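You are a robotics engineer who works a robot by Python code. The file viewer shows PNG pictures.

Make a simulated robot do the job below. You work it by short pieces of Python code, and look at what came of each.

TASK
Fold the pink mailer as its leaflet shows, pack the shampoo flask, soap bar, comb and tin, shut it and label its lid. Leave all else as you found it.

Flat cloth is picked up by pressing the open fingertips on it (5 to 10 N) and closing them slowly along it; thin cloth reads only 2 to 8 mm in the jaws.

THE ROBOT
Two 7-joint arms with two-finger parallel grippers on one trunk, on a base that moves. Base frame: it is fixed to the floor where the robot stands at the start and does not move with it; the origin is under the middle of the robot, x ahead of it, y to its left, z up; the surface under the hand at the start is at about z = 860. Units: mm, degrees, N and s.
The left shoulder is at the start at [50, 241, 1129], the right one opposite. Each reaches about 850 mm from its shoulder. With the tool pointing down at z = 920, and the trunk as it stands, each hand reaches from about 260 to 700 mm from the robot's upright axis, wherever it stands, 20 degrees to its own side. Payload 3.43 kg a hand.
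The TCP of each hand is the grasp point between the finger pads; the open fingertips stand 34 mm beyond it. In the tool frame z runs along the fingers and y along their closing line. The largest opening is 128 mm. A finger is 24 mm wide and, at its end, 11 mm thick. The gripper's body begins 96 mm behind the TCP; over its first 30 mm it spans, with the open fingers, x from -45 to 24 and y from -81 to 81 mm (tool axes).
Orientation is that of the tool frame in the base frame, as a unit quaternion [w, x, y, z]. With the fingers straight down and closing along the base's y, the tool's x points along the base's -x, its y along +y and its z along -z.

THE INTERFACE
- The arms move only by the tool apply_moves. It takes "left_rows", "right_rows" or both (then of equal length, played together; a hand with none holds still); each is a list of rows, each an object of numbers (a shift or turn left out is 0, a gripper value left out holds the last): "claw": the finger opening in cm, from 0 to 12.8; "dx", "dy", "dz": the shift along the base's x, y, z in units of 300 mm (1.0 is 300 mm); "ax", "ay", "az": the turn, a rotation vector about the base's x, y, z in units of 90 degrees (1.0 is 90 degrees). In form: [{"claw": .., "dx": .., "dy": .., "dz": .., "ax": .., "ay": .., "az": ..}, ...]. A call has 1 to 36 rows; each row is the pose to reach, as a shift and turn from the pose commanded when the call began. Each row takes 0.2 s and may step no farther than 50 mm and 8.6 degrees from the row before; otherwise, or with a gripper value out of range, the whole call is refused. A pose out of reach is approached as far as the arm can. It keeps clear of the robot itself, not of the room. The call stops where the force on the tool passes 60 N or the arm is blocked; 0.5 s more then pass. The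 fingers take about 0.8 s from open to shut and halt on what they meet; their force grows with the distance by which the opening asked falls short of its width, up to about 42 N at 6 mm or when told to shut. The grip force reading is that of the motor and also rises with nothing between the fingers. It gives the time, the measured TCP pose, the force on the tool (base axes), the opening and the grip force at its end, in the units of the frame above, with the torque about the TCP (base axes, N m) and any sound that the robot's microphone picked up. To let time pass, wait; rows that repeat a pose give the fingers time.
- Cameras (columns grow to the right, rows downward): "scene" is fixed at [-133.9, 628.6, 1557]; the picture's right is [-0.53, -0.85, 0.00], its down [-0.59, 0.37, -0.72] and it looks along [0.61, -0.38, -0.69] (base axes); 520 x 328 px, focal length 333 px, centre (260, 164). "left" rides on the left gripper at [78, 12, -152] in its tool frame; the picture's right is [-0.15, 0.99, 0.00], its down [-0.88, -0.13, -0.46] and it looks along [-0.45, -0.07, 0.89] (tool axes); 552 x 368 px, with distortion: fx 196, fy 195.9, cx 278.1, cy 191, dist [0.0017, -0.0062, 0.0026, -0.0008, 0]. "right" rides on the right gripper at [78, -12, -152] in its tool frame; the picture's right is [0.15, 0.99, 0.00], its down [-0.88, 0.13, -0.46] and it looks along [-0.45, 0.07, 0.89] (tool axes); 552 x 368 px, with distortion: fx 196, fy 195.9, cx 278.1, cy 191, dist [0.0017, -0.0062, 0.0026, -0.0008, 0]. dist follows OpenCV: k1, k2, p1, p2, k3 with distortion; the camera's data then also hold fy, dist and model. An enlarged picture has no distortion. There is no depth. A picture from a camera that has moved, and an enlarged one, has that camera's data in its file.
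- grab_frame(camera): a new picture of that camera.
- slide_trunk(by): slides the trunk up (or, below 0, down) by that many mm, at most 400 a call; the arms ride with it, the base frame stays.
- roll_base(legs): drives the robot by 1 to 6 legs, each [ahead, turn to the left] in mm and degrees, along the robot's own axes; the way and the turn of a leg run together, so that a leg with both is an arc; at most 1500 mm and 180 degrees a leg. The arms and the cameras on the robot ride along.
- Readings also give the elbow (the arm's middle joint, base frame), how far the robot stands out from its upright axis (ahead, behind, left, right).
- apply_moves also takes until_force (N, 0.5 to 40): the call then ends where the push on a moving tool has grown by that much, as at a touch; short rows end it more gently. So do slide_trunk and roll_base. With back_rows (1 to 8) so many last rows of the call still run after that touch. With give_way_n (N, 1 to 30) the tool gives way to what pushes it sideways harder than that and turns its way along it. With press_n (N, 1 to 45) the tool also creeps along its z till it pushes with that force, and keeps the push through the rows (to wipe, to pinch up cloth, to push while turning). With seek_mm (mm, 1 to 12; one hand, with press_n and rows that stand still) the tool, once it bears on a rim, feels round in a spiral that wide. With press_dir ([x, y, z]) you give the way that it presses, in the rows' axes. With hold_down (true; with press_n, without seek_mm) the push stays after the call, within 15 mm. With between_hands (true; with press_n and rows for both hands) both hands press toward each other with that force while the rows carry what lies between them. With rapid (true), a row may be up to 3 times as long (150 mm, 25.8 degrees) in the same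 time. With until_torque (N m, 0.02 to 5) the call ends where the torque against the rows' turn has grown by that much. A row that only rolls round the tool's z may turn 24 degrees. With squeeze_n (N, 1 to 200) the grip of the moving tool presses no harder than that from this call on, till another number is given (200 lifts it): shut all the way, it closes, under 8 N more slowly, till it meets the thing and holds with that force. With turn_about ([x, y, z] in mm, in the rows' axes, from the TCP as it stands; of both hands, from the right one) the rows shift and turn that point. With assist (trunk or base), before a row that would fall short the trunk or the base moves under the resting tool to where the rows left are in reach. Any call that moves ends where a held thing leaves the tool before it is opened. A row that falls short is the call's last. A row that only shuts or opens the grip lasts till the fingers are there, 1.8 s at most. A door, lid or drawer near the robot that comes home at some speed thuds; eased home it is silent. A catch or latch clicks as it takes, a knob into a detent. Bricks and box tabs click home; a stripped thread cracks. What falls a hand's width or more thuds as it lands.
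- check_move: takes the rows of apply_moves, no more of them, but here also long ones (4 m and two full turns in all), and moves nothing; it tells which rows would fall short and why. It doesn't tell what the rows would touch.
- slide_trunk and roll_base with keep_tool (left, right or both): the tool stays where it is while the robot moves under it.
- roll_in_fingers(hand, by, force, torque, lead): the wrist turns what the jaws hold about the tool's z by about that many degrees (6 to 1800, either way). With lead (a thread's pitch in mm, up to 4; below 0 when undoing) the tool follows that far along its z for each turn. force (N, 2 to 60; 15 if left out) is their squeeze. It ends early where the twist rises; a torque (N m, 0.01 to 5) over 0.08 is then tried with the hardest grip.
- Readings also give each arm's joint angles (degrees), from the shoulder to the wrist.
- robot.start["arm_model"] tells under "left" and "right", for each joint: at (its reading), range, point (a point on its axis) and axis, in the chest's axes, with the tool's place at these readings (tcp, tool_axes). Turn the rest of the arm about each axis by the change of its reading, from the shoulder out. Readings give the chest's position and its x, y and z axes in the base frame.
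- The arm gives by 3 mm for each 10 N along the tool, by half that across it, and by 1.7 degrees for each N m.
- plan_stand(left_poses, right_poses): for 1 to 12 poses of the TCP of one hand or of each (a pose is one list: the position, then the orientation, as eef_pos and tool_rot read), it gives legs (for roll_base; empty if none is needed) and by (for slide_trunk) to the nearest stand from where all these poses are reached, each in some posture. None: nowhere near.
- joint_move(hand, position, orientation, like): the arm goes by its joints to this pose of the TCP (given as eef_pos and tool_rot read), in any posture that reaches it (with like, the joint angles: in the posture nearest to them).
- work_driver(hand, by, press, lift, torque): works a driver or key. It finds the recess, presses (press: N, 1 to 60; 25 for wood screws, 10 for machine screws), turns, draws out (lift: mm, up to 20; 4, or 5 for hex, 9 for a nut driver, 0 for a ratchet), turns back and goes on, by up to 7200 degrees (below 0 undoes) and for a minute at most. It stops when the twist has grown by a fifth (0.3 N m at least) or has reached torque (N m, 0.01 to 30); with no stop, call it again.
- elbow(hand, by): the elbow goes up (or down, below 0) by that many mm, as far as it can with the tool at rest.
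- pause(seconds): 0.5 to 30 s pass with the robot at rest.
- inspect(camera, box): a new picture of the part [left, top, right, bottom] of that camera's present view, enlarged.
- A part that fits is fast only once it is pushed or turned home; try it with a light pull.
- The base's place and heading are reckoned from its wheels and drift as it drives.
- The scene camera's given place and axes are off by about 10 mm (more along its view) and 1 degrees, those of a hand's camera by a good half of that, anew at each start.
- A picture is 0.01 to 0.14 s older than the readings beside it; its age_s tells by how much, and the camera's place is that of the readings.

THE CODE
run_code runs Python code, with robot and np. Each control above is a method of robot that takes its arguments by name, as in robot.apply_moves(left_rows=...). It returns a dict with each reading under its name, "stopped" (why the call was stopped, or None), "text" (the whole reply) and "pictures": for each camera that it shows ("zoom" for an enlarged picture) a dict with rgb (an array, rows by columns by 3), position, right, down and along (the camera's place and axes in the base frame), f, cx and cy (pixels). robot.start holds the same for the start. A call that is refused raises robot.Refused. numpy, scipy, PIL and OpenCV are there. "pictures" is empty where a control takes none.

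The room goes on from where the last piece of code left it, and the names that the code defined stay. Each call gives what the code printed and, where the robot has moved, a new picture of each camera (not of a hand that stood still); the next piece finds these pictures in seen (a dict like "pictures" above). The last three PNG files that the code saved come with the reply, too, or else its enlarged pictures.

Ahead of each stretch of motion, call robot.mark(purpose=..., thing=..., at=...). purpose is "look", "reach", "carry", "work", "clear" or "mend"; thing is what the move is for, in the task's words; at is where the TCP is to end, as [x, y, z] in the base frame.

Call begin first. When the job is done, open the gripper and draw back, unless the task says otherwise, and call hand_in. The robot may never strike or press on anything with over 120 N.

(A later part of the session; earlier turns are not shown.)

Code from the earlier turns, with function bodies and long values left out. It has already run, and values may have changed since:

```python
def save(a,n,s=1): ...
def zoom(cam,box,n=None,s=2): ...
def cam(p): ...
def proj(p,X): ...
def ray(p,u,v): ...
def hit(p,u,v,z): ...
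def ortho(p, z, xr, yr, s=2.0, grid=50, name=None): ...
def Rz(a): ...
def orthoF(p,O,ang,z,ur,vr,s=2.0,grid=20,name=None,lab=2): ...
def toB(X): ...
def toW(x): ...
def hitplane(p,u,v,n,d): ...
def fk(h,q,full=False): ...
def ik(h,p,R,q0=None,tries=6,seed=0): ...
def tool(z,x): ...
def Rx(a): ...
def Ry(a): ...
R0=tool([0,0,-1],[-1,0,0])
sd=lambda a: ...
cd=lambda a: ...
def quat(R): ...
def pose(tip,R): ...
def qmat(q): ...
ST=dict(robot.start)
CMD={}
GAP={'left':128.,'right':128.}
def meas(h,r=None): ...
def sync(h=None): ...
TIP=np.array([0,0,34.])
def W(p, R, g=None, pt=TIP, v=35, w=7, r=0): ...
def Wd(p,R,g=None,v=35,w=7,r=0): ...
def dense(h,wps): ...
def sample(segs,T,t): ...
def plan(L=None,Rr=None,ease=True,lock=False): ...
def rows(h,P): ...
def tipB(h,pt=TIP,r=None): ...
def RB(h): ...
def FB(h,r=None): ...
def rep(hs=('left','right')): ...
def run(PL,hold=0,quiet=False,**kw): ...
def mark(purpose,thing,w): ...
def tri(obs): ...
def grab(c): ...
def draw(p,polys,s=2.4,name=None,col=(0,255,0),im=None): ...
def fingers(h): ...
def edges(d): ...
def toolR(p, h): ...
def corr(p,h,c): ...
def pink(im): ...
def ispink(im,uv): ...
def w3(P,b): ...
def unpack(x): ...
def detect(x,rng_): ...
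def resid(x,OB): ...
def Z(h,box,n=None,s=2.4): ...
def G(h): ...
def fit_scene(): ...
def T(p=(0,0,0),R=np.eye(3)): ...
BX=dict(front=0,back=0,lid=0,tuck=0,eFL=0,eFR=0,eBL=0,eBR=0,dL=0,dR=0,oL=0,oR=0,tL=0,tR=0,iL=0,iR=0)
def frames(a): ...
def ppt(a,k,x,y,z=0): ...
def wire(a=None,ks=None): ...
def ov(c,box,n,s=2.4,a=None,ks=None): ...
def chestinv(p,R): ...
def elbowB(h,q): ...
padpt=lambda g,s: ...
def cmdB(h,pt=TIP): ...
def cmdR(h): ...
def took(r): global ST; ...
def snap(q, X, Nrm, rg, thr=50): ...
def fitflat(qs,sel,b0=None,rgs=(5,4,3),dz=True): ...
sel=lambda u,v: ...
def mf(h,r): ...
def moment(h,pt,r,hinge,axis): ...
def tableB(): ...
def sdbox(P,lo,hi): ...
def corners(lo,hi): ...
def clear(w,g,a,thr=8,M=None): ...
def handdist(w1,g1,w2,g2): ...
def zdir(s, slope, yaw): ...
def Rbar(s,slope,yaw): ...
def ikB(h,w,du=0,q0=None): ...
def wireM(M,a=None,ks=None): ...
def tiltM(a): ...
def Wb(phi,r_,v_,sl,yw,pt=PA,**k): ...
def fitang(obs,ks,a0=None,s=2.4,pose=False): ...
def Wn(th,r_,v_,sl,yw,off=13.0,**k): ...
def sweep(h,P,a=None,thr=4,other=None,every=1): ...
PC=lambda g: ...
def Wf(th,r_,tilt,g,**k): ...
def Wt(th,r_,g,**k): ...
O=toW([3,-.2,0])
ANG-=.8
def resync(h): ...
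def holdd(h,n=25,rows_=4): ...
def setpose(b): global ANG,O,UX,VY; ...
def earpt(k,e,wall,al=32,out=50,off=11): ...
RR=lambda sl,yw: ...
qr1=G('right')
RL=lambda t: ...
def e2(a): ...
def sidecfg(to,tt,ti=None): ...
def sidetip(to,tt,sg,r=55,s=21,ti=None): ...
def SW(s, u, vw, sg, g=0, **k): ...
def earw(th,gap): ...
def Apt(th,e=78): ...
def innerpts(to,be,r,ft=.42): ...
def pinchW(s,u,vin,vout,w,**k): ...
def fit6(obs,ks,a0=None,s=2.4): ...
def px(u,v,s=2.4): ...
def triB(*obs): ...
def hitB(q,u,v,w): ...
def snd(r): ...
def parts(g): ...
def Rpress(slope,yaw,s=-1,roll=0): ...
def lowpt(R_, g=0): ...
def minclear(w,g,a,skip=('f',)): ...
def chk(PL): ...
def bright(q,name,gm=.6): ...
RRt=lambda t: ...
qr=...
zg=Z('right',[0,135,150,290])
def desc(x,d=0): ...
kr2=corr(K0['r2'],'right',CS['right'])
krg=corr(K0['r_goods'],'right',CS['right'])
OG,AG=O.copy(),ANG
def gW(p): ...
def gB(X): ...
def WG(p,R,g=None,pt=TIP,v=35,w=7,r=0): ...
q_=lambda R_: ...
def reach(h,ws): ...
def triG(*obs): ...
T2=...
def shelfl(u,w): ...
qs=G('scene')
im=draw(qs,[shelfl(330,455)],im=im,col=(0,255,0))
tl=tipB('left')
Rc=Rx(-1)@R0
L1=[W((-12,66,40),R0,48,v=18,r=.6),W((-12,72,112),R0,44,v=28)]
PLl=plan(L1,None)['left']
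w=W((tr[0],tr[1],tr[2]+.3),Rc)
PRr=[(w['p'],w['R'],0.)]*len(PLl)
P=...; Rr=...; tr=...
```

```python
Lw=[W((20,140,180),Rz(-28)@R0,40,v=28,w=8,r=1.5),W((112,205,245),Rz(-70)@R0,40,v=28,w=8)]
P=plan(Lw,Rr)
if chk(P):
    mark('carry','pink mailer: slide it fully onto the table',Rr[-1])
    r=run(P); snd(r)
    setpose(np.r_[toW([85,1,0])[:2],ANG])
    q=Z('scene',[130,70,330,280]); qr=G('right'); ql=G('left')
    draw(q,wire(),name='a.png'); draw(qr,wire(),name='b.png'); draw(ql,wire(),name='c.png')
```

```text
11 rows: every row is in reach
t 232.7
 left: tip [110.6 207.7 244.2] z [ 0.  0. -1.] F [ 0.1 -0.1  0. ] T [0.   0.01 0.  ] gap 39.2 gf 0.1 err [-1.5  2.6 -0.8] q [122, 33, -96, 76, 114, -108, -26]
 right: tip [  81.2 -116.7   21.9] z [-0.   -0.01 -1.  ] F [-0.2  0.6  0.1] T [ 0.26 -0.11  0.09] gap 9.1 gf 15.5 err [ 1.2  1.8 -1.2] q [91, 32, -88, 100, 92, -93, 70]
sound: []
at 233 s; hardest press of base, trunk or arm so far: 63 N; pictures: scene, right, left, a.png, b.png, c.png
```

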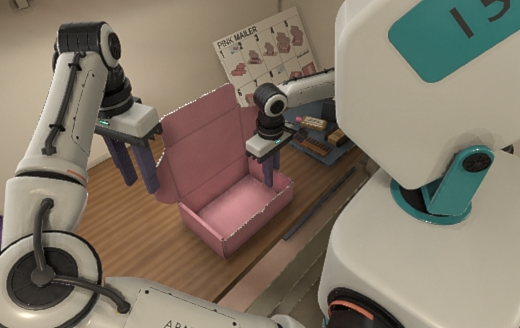

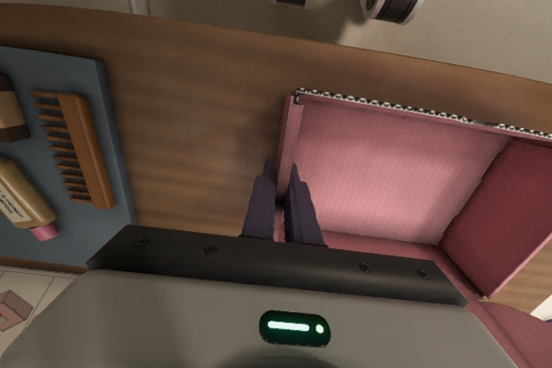

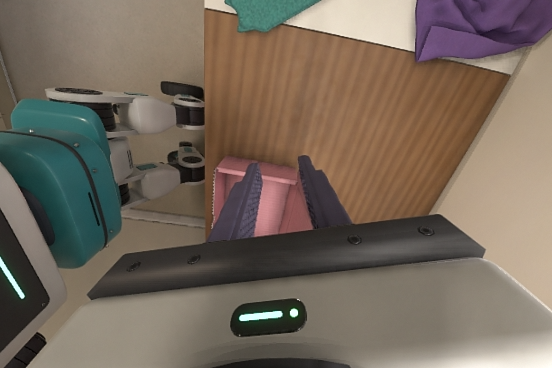

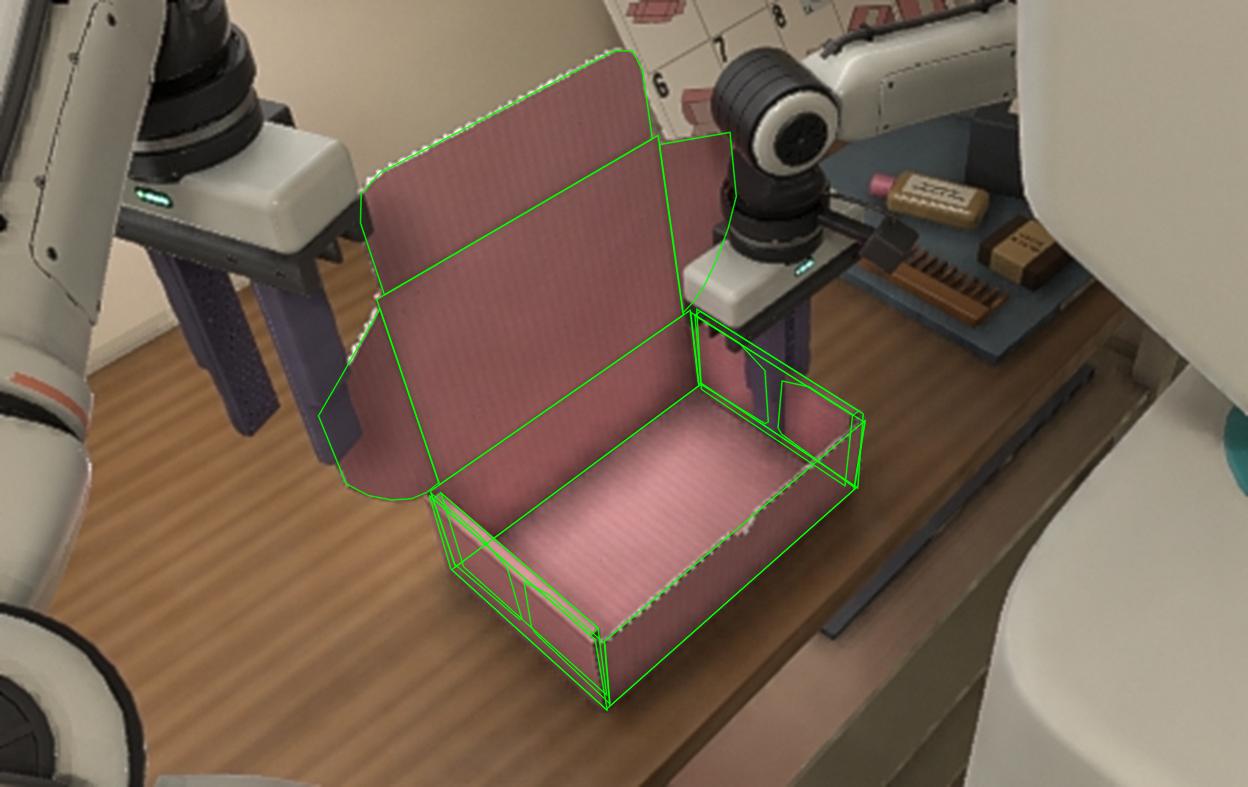

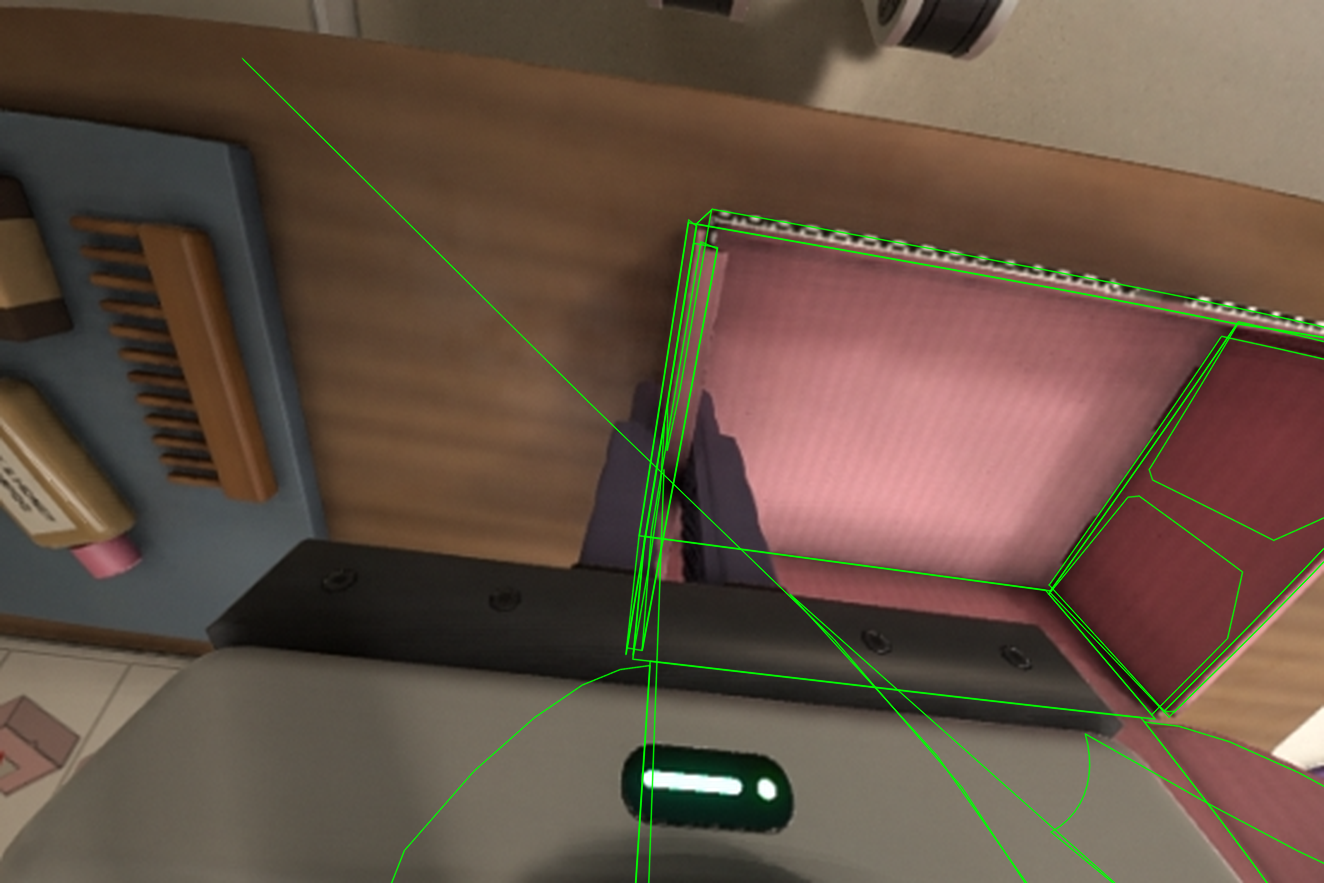

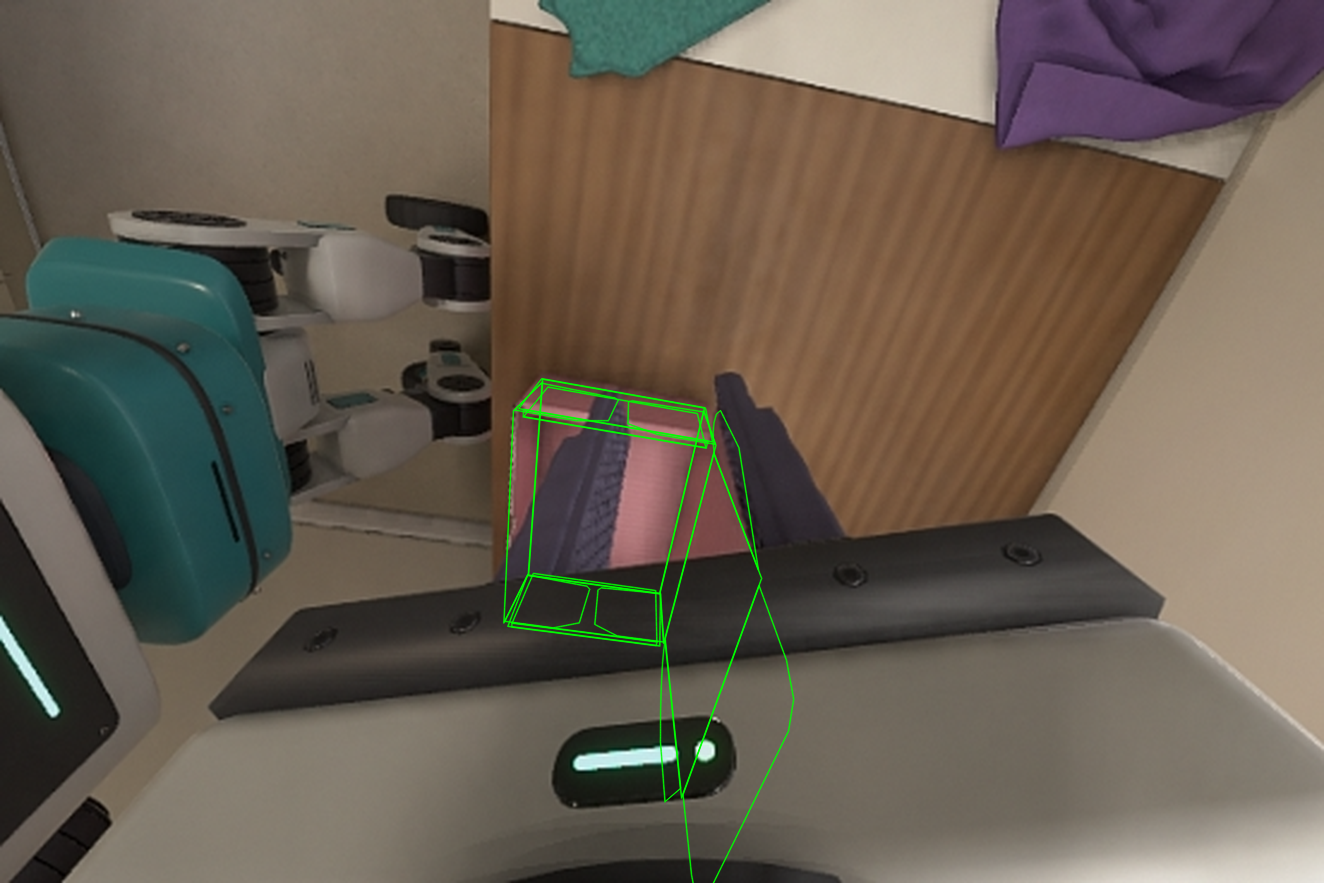

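```python
import inspect as _i
print(O,ANG,BX,TIP)
rep(['left','right'])
p=robot.grab_frame(camera='scene')
from PIL import Image
Image.fromarray(p['pictures']['scene']['rgb']).resize((1300,820),Image.LANCZOS).save('/tmp/s.png')
p=robot.grab_frame(camera='right')
Image.fromarray(p['pictures']['right']['rgb']).resize((1104,736),Image.LANCZOS).save('/tmp/r.png')
p=robot.grab_frame(camera='left')
Image.fromarray(p['pictures']['left']['rgb']).resize((1104,736),Image.LANCZOS).save('/tmp/l.png')
```

```text
[369.37264055 395.8939273  860.        ] 14.977655115722484 {'front': 86, 'back': 86.5, 'lid': -1.5, 'tuck': 0, 'eFL': 90, 'eFR': 90, 'eBL': 90, 'eBR': 90, 'dL': 20, 'dR': -2, 'oL': 90, 'oR': 90, 'tL': 84, 'tR': 86, 'iL': 96, 'iR': 94} [ 0.  0. 34.]
 left: tip [ 25.6 206.7 244.2] z [ 0.  0. -1.] F [ 0.1 -0.1  0. ] T [0.   0.01 0.  ] gap 39.2 gf 0.1 err [-1.5  2.6 -0.8] q [122, 33, -96, 76, 114, -108, -26]
 right: tip [  -3.8 -117.7   21.9] z [-0.   -0.01 -1.  ] F [-0.2  0.6  0.1] T [ 0.26 -0.11  0.09] gap 9.1 gf 15.5 err [ 1.2  1.8 -1.2] q [91, 32, -88, 100, 92, -93, 70]
at 233 s; hardest press of base, trunk or arm so far: 63 N; pictures: s.png, r.png, l.png
```

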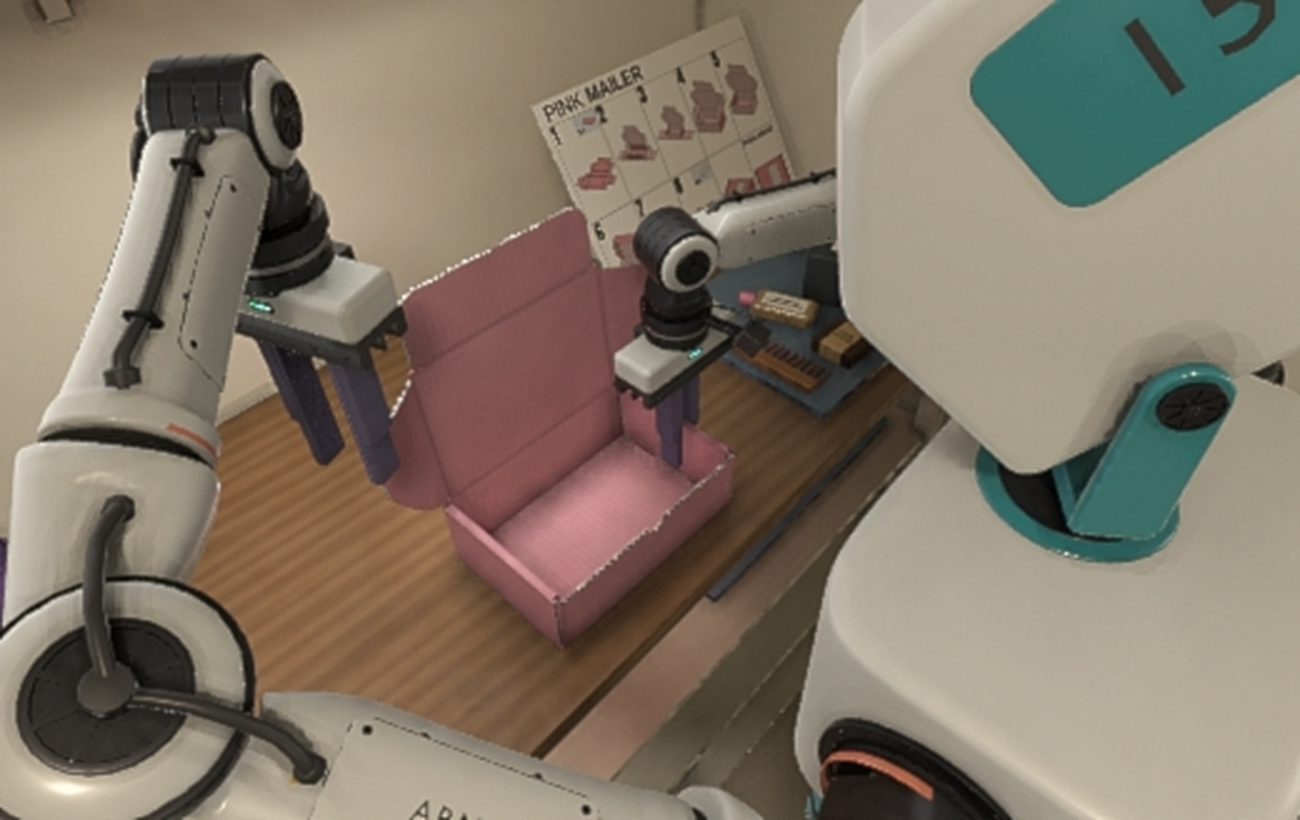

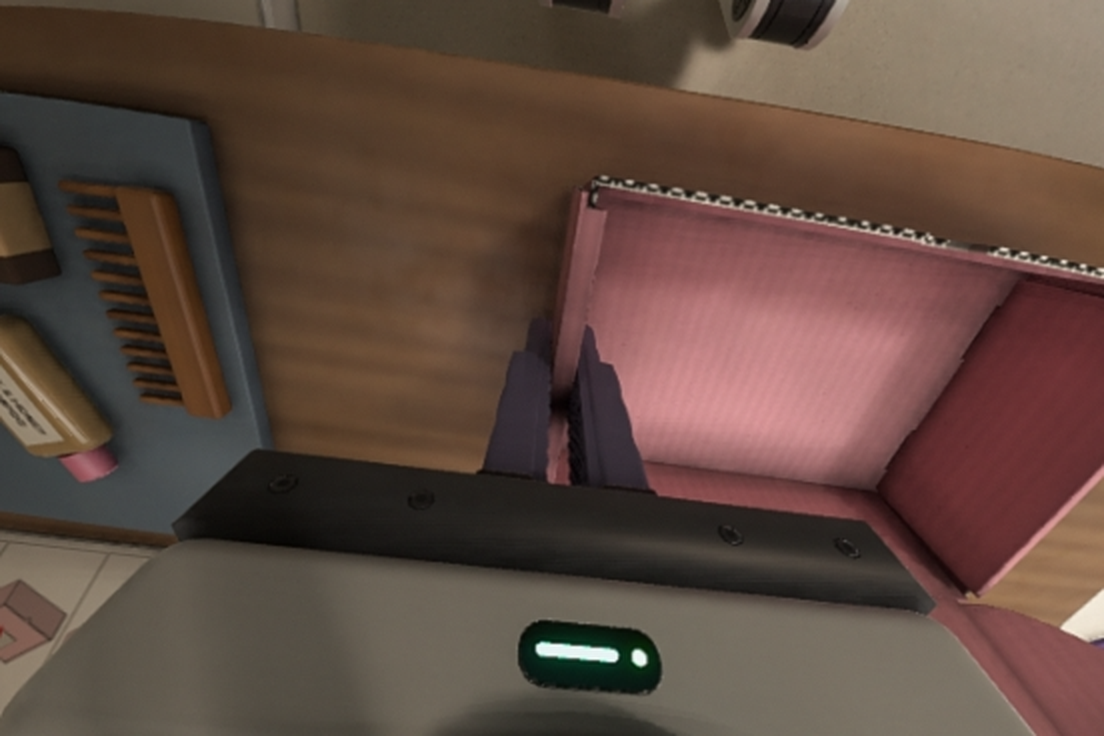

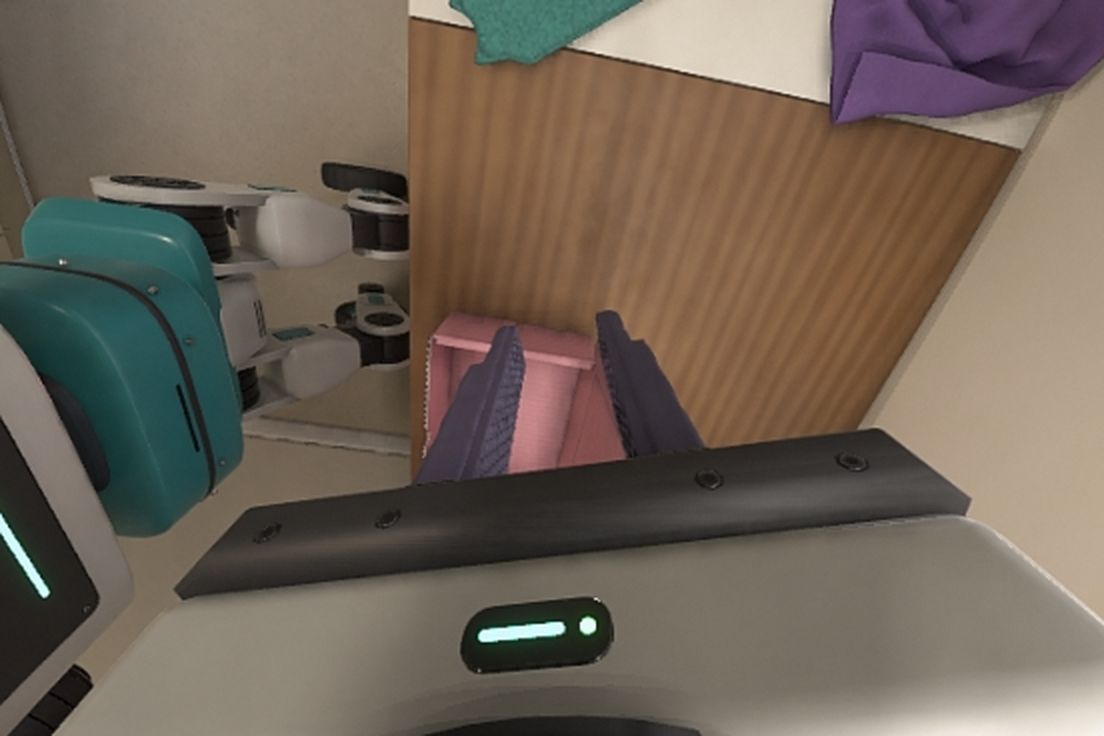

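```python
w=W([1,2,3],R0,30); print(w)
print(WG([85,1,3],R0,30))
```

```text
{'p': array([369.8217826, 398.084423 , 897.       ]), 'R': array([[-0.96602669, -0.25844232,  0.        ],
       [-0.25844232,  0.96602669,  0.        ],
       [ 0.        ,  0.        , -1.        ]]), 'g': 30, 'pt': array([ 0.,  0., 34.]), 'v': 35, 'w': 7, 'r': 0}
{'p': array([369.37264055, 395.8939273 , 897.        ]), 'R': array([[-0.96602669, -0.25844232,  0.        ],
       [-0.25844232,  0.96602669,  0.        ],
       [ 0.        ,  0.        , -1.        ]]), 'g': 30, 'pt': array([ 0.,  0., 34.]), 'v': 35, 'w': 7, 'r': 0}
at 233 s; hardest press of base, trunk or arm so far: 63 N; pictures: none, as the robot has not moved
```

```python
print(parts(50))
Rf=Rz(17)@R0
Rr=[W([-3.8,-118,22],Rx(-1)@R0,28,v=1)]
print(CMD['right'],GAP)
```

```text
{'f+': [(-12, 25.0, 0), (12, 36.0, 34)], 'f-': [(-12, -36.0, 0), (12, -25.0, 34)], 'F+': [(-13, 25.0, -96), (13, 42.0, 0)], 'F-': [(-13, -42.0, -96), (13, -25.0, 0)], 'body': [(-45, -72, -150), (24, 72, -96)], 'cam': [(40, -35, -195), (105, 35, -132)], 'wrist': [(-52, -52, -290), (52, 52, -150)], 'conn': [(-66, -22, -175), (-45, 22, -125)]}
(array([395.45387812, 279.65985555, 917.09822404]), array([[-0.96602669, -0.25840296,  0.00451044],
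       [-0.25844232,  0.96587956, -0.01685949],
       [ 0.        , -0.01745241, -0.9998477 ]])) {'left': np.float64(40.0), 'right': np.float64(0.0)}
at 233 s; hardest press of base, trunk or arm so far: 63 N; pictures: none, as the robot has not moved
```

```python
kr_a=G('right')
Rf=Rz(17)@R0
p0,Ra=CMD['right']
Popen={'right':[(p0,Ra,28.)]*3}
sv=(CMD['right'],GAP['right']); GAP['right']=28.
Rr=[W([-3.8,-118,112],R0,28,v=35,r=1.0),WG([90,-265,120],Rz(8)@R0,45,v=42,r=1.5),WG([152,-410,92],Rf,53,v=40)]
P=plan(None,Rr)
CMD['right'],GAP['right']=sv
PP={'right':Popen['right']+P['right']}
sweep('right',PP['right'],thr=4)
ok=chk(PP)
print([ikB('right',w) for w in Rr])
if ok:
    mark('clear','the pink mailer',Rr[0])
    r=run({'right':PP['right'][:6]},quiet=True,squeeze_n=25) if False else None
```

```text
15 rows: every row is in reach
[(0.0, [113, 31, -99, 97, 110, -90, 67], [-140.0, -386.0, 374.0]), (0.0, [115, 52, -102, 100, 107, -96, 41], [-205.0, -478.0, 355.0]), (0.0, [108, 58, -100, 77, 98, -97, 4], [-218.0, -498.0, 323.0])]
at 233 s; hardest press of base, trunk or arm so far: 63 N; pictures: scene
```

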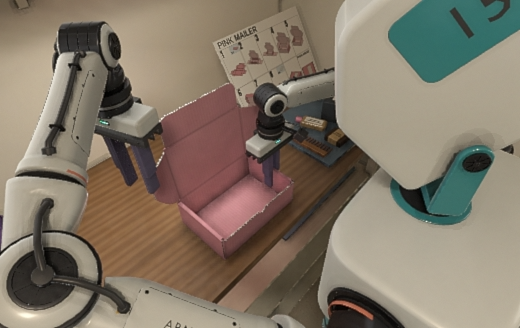

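```python
mark('reach','shampoo flask',Rr[-1])
r=run(PP,squeeze_n=25)
kr_b=G('right')
Image.fromarray(kr_b['rgb']).resize((1325,883),Image.LANCZOS).save('/tmp/r.png')
im=orthoF(kr_b,OG,AG,25,(0,300),(-650,-270),s=3.0,grid=20,name='/tmp/o1.png')
```

```text
t 236.6
 right: tip [  66.3 -409.2   90.6] z [-0.01 -0.   -1.  ] F [-0.3  0.2  0.6] T [-0.01  0.02  0.01] gap 51.9 gf 0.1 err [-0.5  1.8 -1.4] q [97, 58, -84, 77, 91, -103, 4]
at 237 s; hardest press of base, trunk or arm so far: 63 N; pictures: scene, right, r.png, o1.png
```

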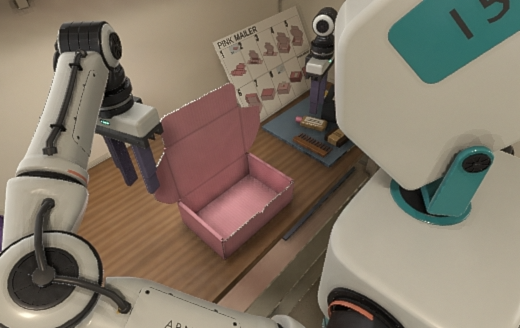

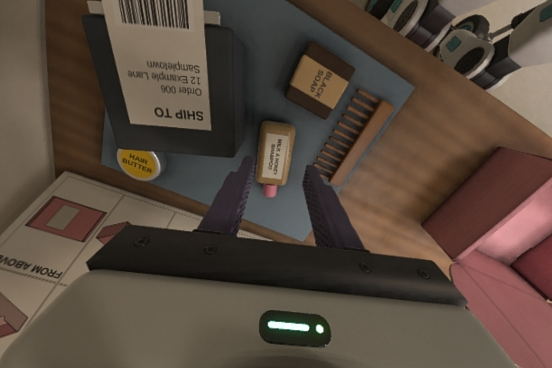

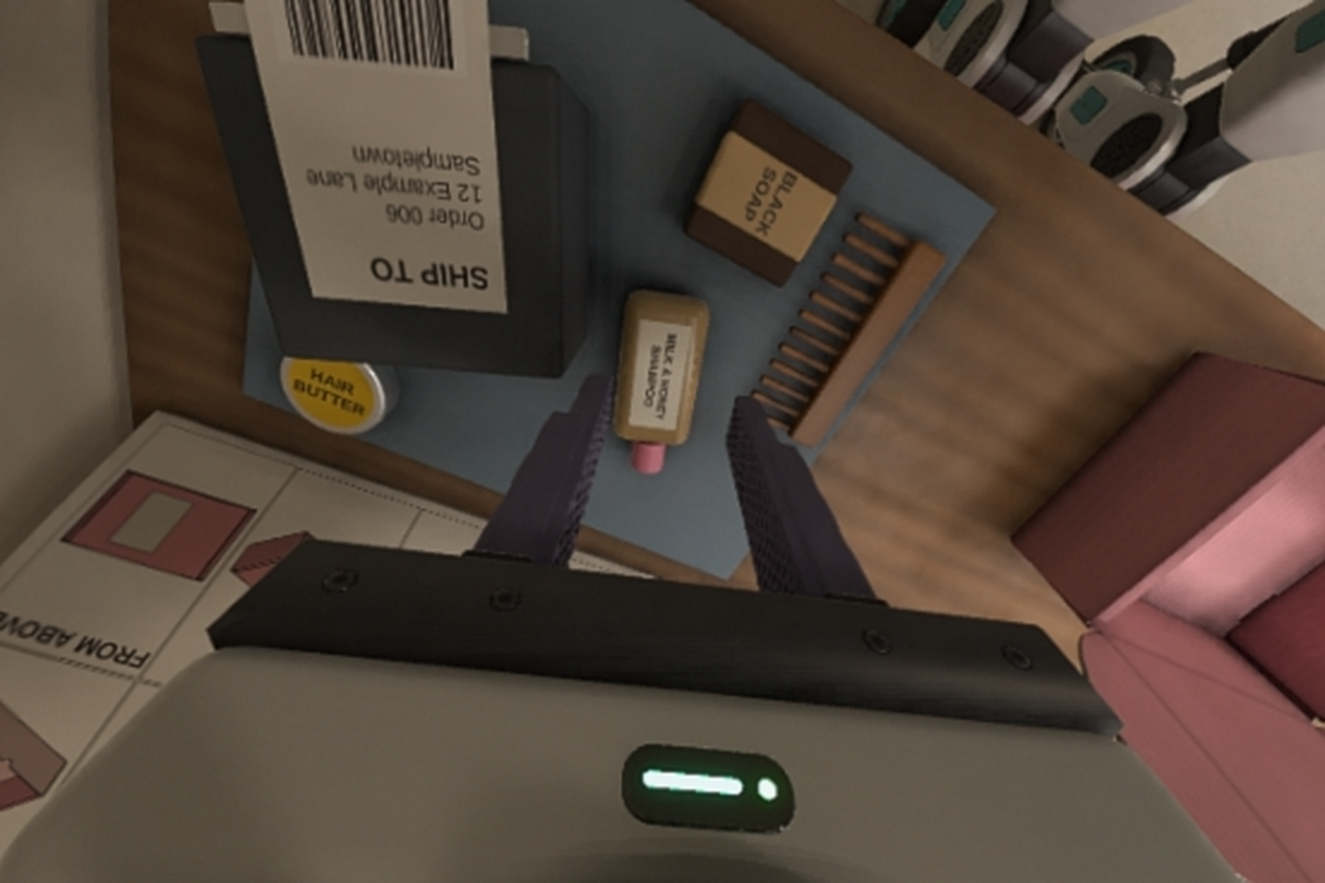

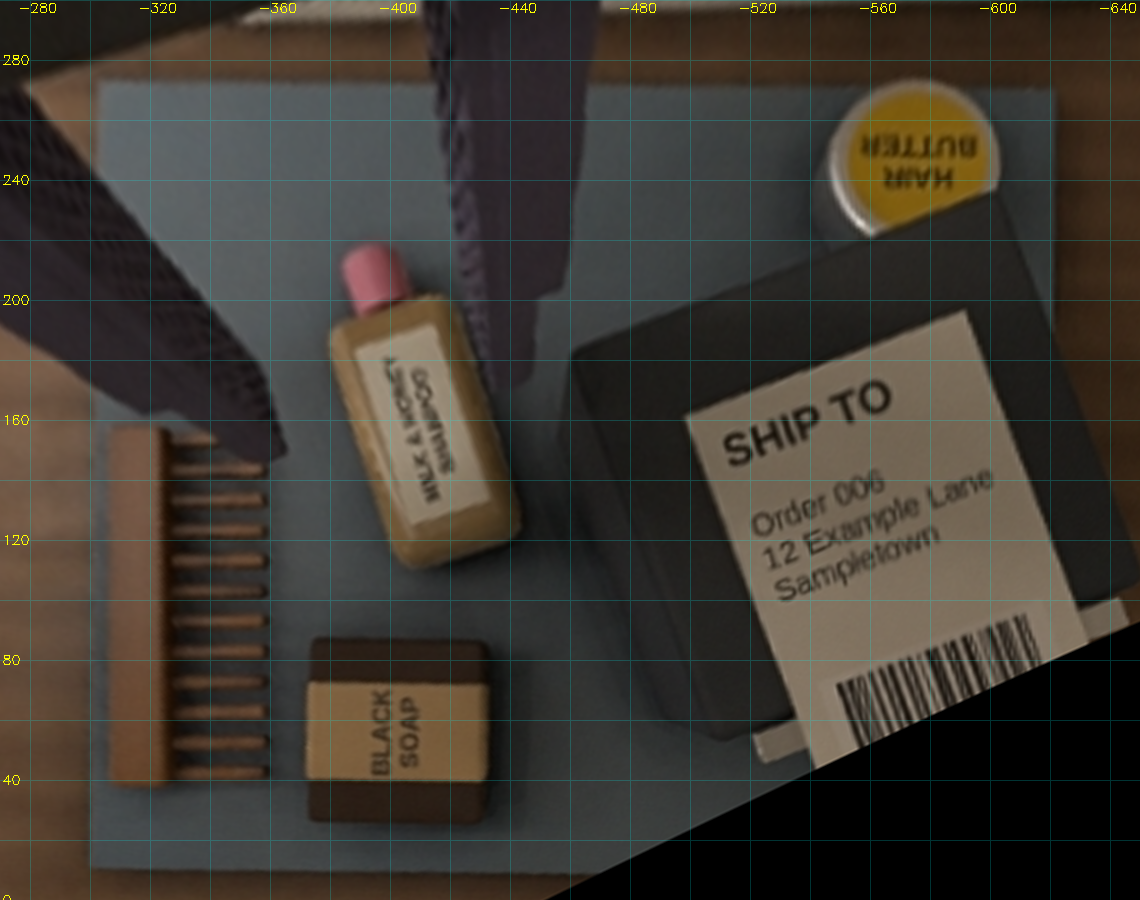

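```python
def hitG(q,u,v,w): return gB(hit(q,*px(u,v),860+w))
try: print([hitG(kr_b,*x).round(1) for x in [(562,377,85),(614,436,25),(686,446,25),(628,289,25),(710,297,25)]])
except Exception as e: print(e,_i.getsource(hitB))
Rf=Rz(17.5)@R0
Rr=[WG([163.6,-409.8,66],Rf,53,v=25,r=1.),WG([163.6,-409.8,15.5],Rf,53,v=20)]
P=plan(None,Rr); 
if chk(P):
    mark('reach','shampoo flask',Rr[-1]); r=run(P,hold=1,squeeze_n=25); print(r['stopped'])
    q=Z('right',[180,90,380,230]); 
```

```text
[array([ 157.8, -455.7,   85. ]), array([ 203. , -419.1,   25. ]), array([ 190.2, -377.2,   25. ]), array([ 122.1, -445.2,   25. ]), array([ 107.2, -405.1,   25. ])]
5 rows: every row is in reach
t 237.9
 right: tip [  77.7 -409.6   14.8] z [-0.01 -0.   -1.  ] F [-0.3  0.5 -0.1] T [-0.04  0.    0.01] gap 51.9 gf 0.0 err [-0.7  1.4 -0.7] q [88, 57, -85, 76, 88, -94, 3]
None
at 238 s; hardest press of base, trunk or arm so far: 63 N; pictures: scene, right, 469_zoom.png
```

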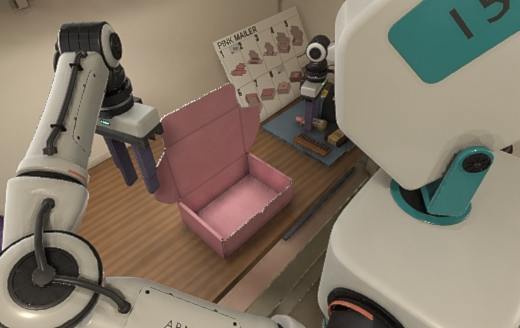

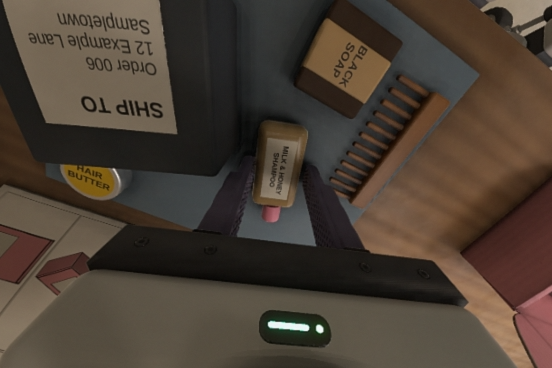

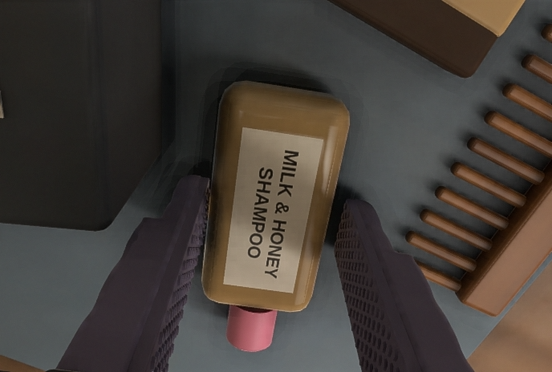

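```python
def grip(h,g=0.,sq=25,n=1):
    p,R=CMD[h]; return run({h:[(p,R,float(g))]*n},squeeze_n=sq)
sv=GAP['right']; GAP['right']=0.
Rr=[WG([163.6,-409.8,108],Rf,0,v=35,r=1.2),WG([97,-270,116],Rz(6)@R0,0,v=42,r=1.5),W([10,68,108],R0,0,v=42)]
P=plan(None,Rr); GAP['right']=sv
sweep('right',[(p,R,41.) for p,R,g in P['right']],thr=8,other='left')
if chk(P):
    r=grip('right',0,25)
    if 35<ST['right_finger_gap']<45:
        mark('carry','shampoo flask',Rr[-1]); r=run(P,squeeze_n=25); print(r['stopped'],snd(r))
        kr_c=G('right'); draw(kr_c,wire(BX,['front','back','lid','tL','tR','iL','iR'])+fingers('right'),name='/tmp/r.png')
```

```text
row 15 [ 10.  68. 108.]  17
16 rows: every row is in reach
t 238.9
 right: tip [  77.7 -409.8   14.9] z [-0.01 -0.   -1.  ] F [-1.1  0.3 -0.2] T [ 0.   -0.02 -0.01] gap 44.4 gf 24.6 err [-0.7  1.2 -0.6] q [88, 57, -85, 76, 88, -94, 3]
t 242.6
 right: tip [  9.5  70.9 104.3] z [-0.01  0.   -1.  ] F [ 0.4 -0.  -0.2] T [-0.01 -0.02 -0.03] gap 44.3 gf 23.9 err [-0.1  2.8 -3.7] q [99, -3, -84, 66, 97, -99, 72]
sound: []
None None
at 243 s; hardest press of base, trunk or arm so far: 63 N; pictures: scene, right, r.png
```

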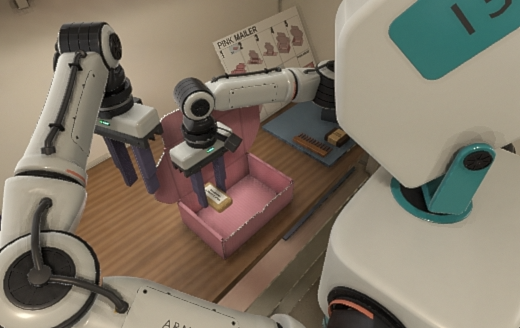

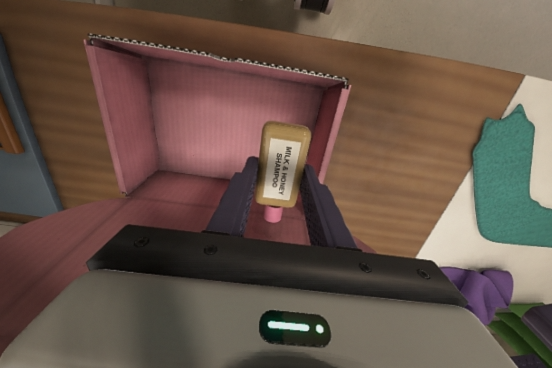

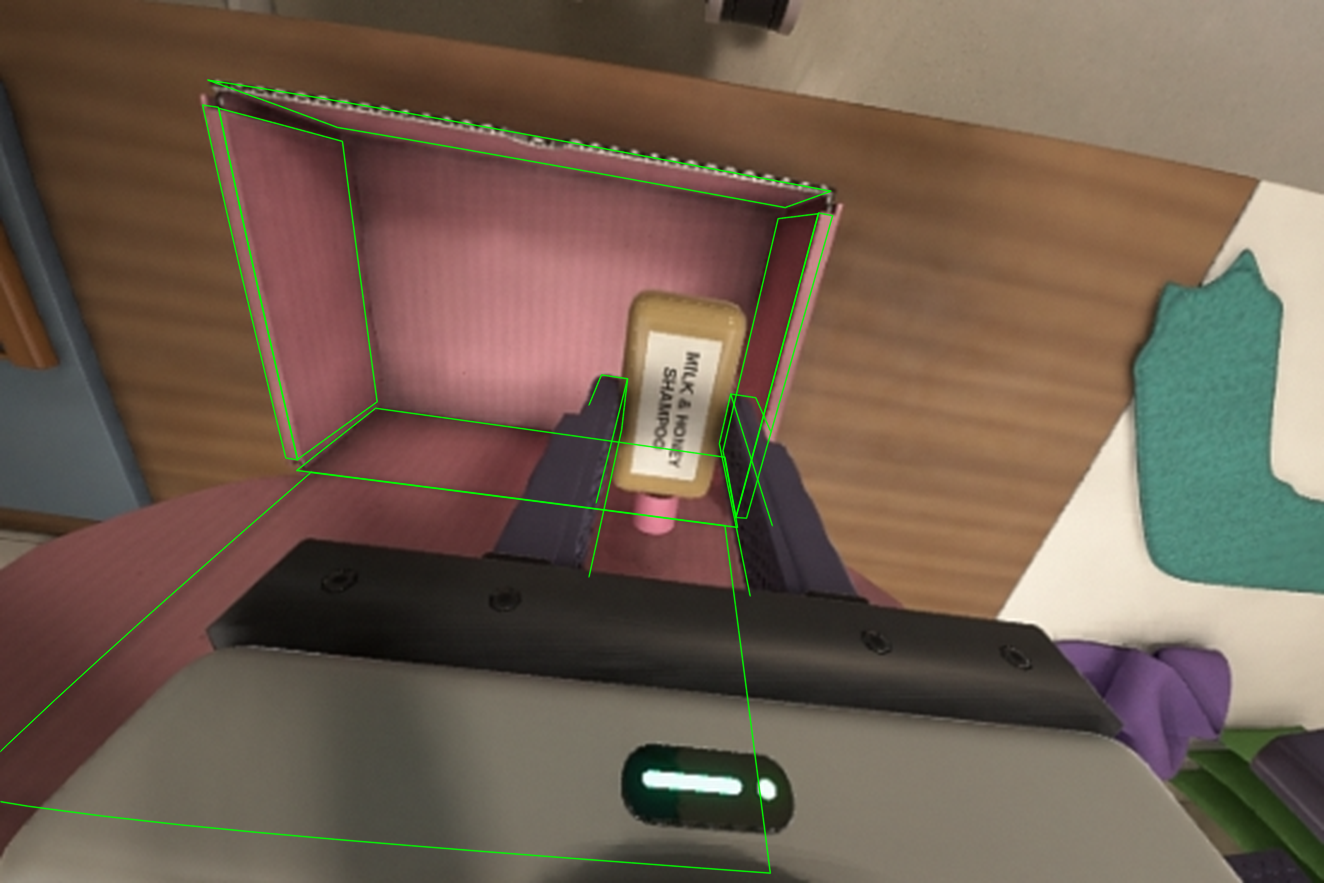

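```python
for x in [(213,86,82),(832,193,82),(203,97,82),(842,205,82),(297,466,82)]: print(hitB(kr_c,*x))
setpose(np.r_[toW([1,3,0])[:2],ANG])
Rr=[W([8,64.5,40],R0,0,v=32),W([8,64.5,11],R0,0,v=15)]
P=plan(None,Rr)
sweep('right',[(p,R,50.) for p,R,g in P['right']],thr=6)
if chk(P):
    mark('carry','shampoo flask',Rr[-1]); r=run(P,hold=1,squeeze_n=25); print(r['stopped']); snd(r)
```

```text
[ -82.31090591 -114.37667221   82.        ]
[-83.40241255 119.0289626   82.        ]
[ -78.3330838  -118.95356619   82.        ]
[-79.99273203 124.29941571  82.        ]
[  78.21720964 -114.98690243   82.        ]
  row 5 [ 8. 65. 11.] f+/table:11 f-/table:11 999
6 rows: every row is in reach
t 244.2
 right: tip [ 7.7 65.6 10.1] z [-0.01  0.   -1.  ] F [-0.3 -0.5 -0.7] T [-0.01 -0.04  0.  ] gap 44.3 gf 24.4 err [ 0.   1.  -0.9] q [91, -2, -90, 70, 92, -90, 73]
None
sound: []
at 244 s; hardest press of base, trunk or arm so far: 63 N; pictures: scene, right
```

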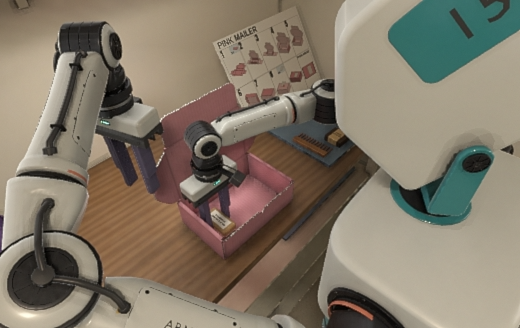

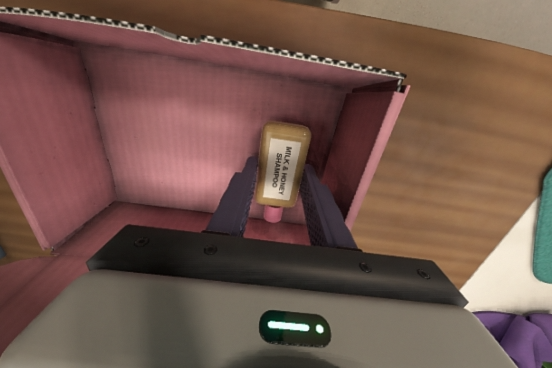

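```python
def seq(h,pre,wps,**kw):
    # rows 'pre' first, then the waypoints
    sv=(CMD[h],GAP[h]); CMD[h]=pre[-1][:2]; GAP[h]=pre[-1][2]
    P=plan(wps if h=='left' else None,wps if h=='right' else None,**kw)[h]; CMD[h],GAP[h]=sv
    return {h:pre+P}
wd=W([8,64.5,8.7],R0)
pre=[(wd['p'],wd['R'],0.),(wd['p'],wd['R'],52.),(wd['p'],wd['R'],52.),(wd['p'],wd['R'],52.)]
Rs=Rz(-1)@R0
Rr=[W([8,63,108],R0,52,v=36,r=1.2),W([-5,-120,116],R0,60,v=44,r=1.),WG([70,-270,112],R0,67,v=44,r=1.5),WG([56,-403,70],Rs,67,v=38)]
P=seq('right',pre,Rr)
sweep('right',P['right'],thr=4,other='left')
if chk(P):
    mark('carry','shampoo flask',wd); r=run({'right':P['right'][:4]},squeeze_n=25)
    if ST['right_finger_gap']>48:
        mark('reach','soap bar',Rr[-1]); r=run({'right':P['right'][4:]},squeeze_n=25); print(r['stopped']); snd(r)
        kr_d=G('right'); im=orthoF(kr_d,OG,AG,31.5,(0,200),(-480,-280),s=4.5,grid=10,name='/tmp/o1.png')
```

```text
row 0 [ 8. 65.  9.] f+/table:9 f-/table:9 46
  row 1 [ 8. 65.  9.] f+/table:9 f-/table:9 46
  row 2 [ 8. 65.  9.] f+/table:9 f-/table:9 46
  row 3 [ 8. 65.  9.] f+/table:9 f-/table:9 46
  row 5 [ 8. 64. 60.]  21
  row 6 [ 8. 57. 89.]  24
20 rows: every row is in reach
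t 245.3
 right: tip [ 8.1 67.   7.9] z [-0.01  0.   -1.  ] F [-0.3  0.5 -0.5] T [0.01 0.03 0.  ] gap 52.2 gf 0.0 err [ 0.4  2.4 -0.8] q [91, -2, -90, 70, 92, -90, 74]
t 249.0
 right: tip [ -29.1 -405.7   68.6] z [-0.01  0.   -1.  ] F [-0.2  0.1  0.5] T [ 0.02 -0.01  0.01] gap 66.1 gf 0.0 err [ 1.2  1.3 -1.4] q [92, 74, -81, 104, 94, -101, 33]
None
sound: []
at 249 s; hardest press of base, trunk or arm so far: 63 N; pictures: scene, right, o1.png
```

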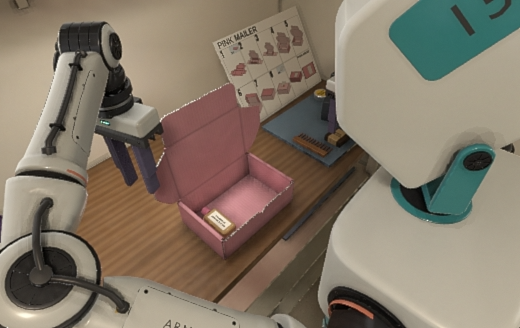

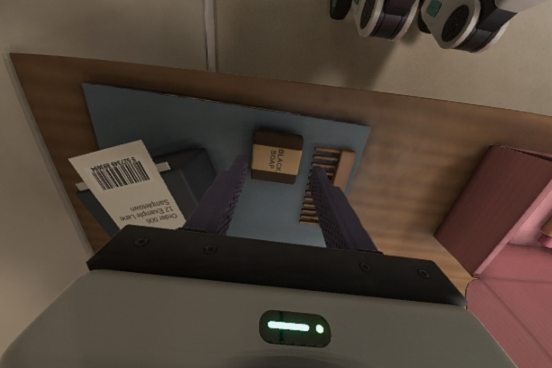

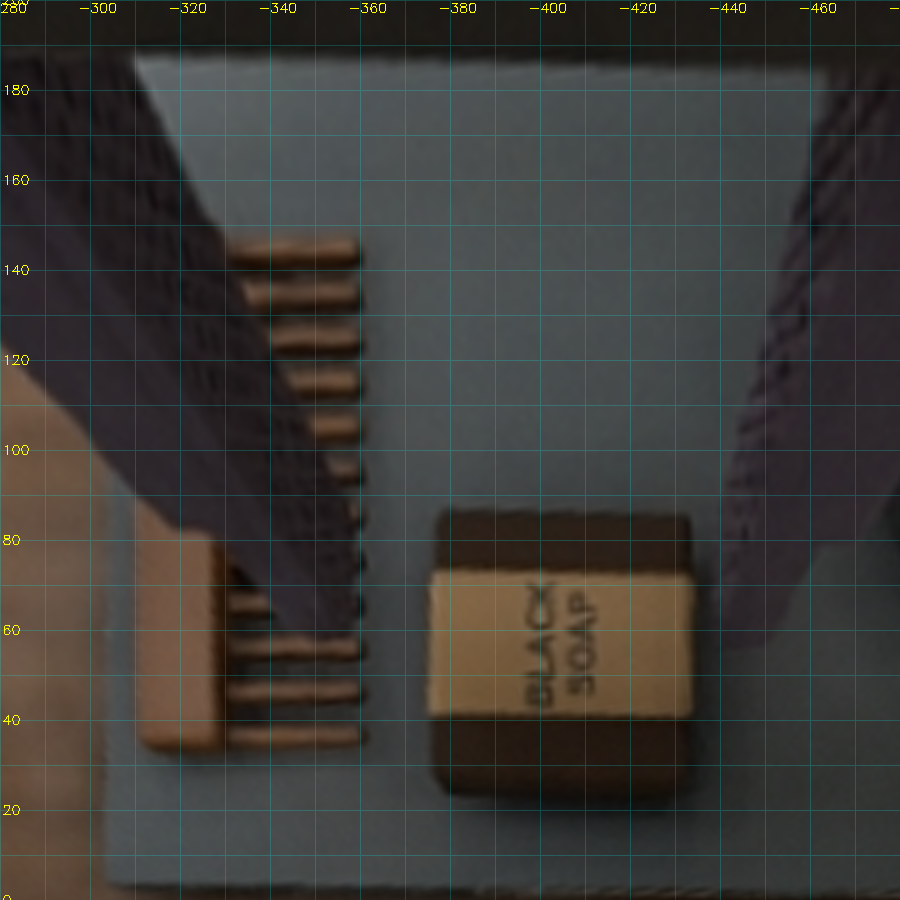

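```python
Rr=[WG([55.5,-405.7,42],Rs,67,v=22,r=.6),WG([55.5,-405.7,18.5],Rs,67,v=16)]
P=plan(None,Rr)
if chk(P):
    mark('reach','soap bar',Rr[-1]); r=run(P,squeeze_n=25); print(r['stopped'])
    if not r['stopped'] and abs(ST['right_force'][2])<2.5:
        r=grip('right',0,25)
        if 50<ST['right_finger_gap']<62:
            Rr=[WG([58,-400,75],Rs,0,v=35,r=1.2),WG([66,-260,116],R0,0,v=42,r=1.5),W([-19,-1,112],R0,0,v=42)]
            P=plan(None,Rr); sweep('right',[(p,R,58.) for p,R,g in P['right']],thr=8,other='left')
            if chk(P):
                mark('carry','soap bar',Rr[-1]); r=run(P,squeeze_n=25); print(r['stopped']); snd(r)
                kr_e=G('right'); draw(kr_e,wire(BX,['front','back','lid','tL','tR','iL','iR'])+fingers('right'),name='/tmp/r.png')
                im=orthoF(kr_e,O,ANG,25,(-100,100),(-130,130),s=4,grid=10,name='/tmp/o1.png')
```

```text
4 rows: every row is in reach
t 250.3
 right: tip [ -29.5 -409.6   16.2] z [-0.01  0.   -1.  ] F [-0.3  0.2 -0.3] T [ 0.   -0.03 -0.03] gap 66.1 gf 0.0 err [ 1.3  0.1 -2.3] q [86, 75, -83, 105, 90, -94, 32]
None
t 251.2
 right: tip [ -29.5 -409.7   16.1] z [-0.01  0.   -1.  ] F [0.5 0.3 0.9] T [ 0.03 -0.01 -0.04] gap 57.5 gf 24.4 err [ 1.3 -0.  -2.4] q [86, 75, -83, 105, 90, -94, 32]
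13 rows: every row is in reach
t 254.3
 right: tip [-18.2  -1.5 110.6] z [-0.01  0.   -1.  ] F [ 0.2  0.3 -0.8] T [-0.01 -0.02 -0.03] gap 57.4 gf 24.7 err [ 1.2 -0.5 -1.4] q [100, 11, -83, 85, 100, -100, 78]
None
sound: []
at 254 s; hardest press of base, trunk or arm so far: 63 N; pictures: scene, right, r.png, o1.png
```

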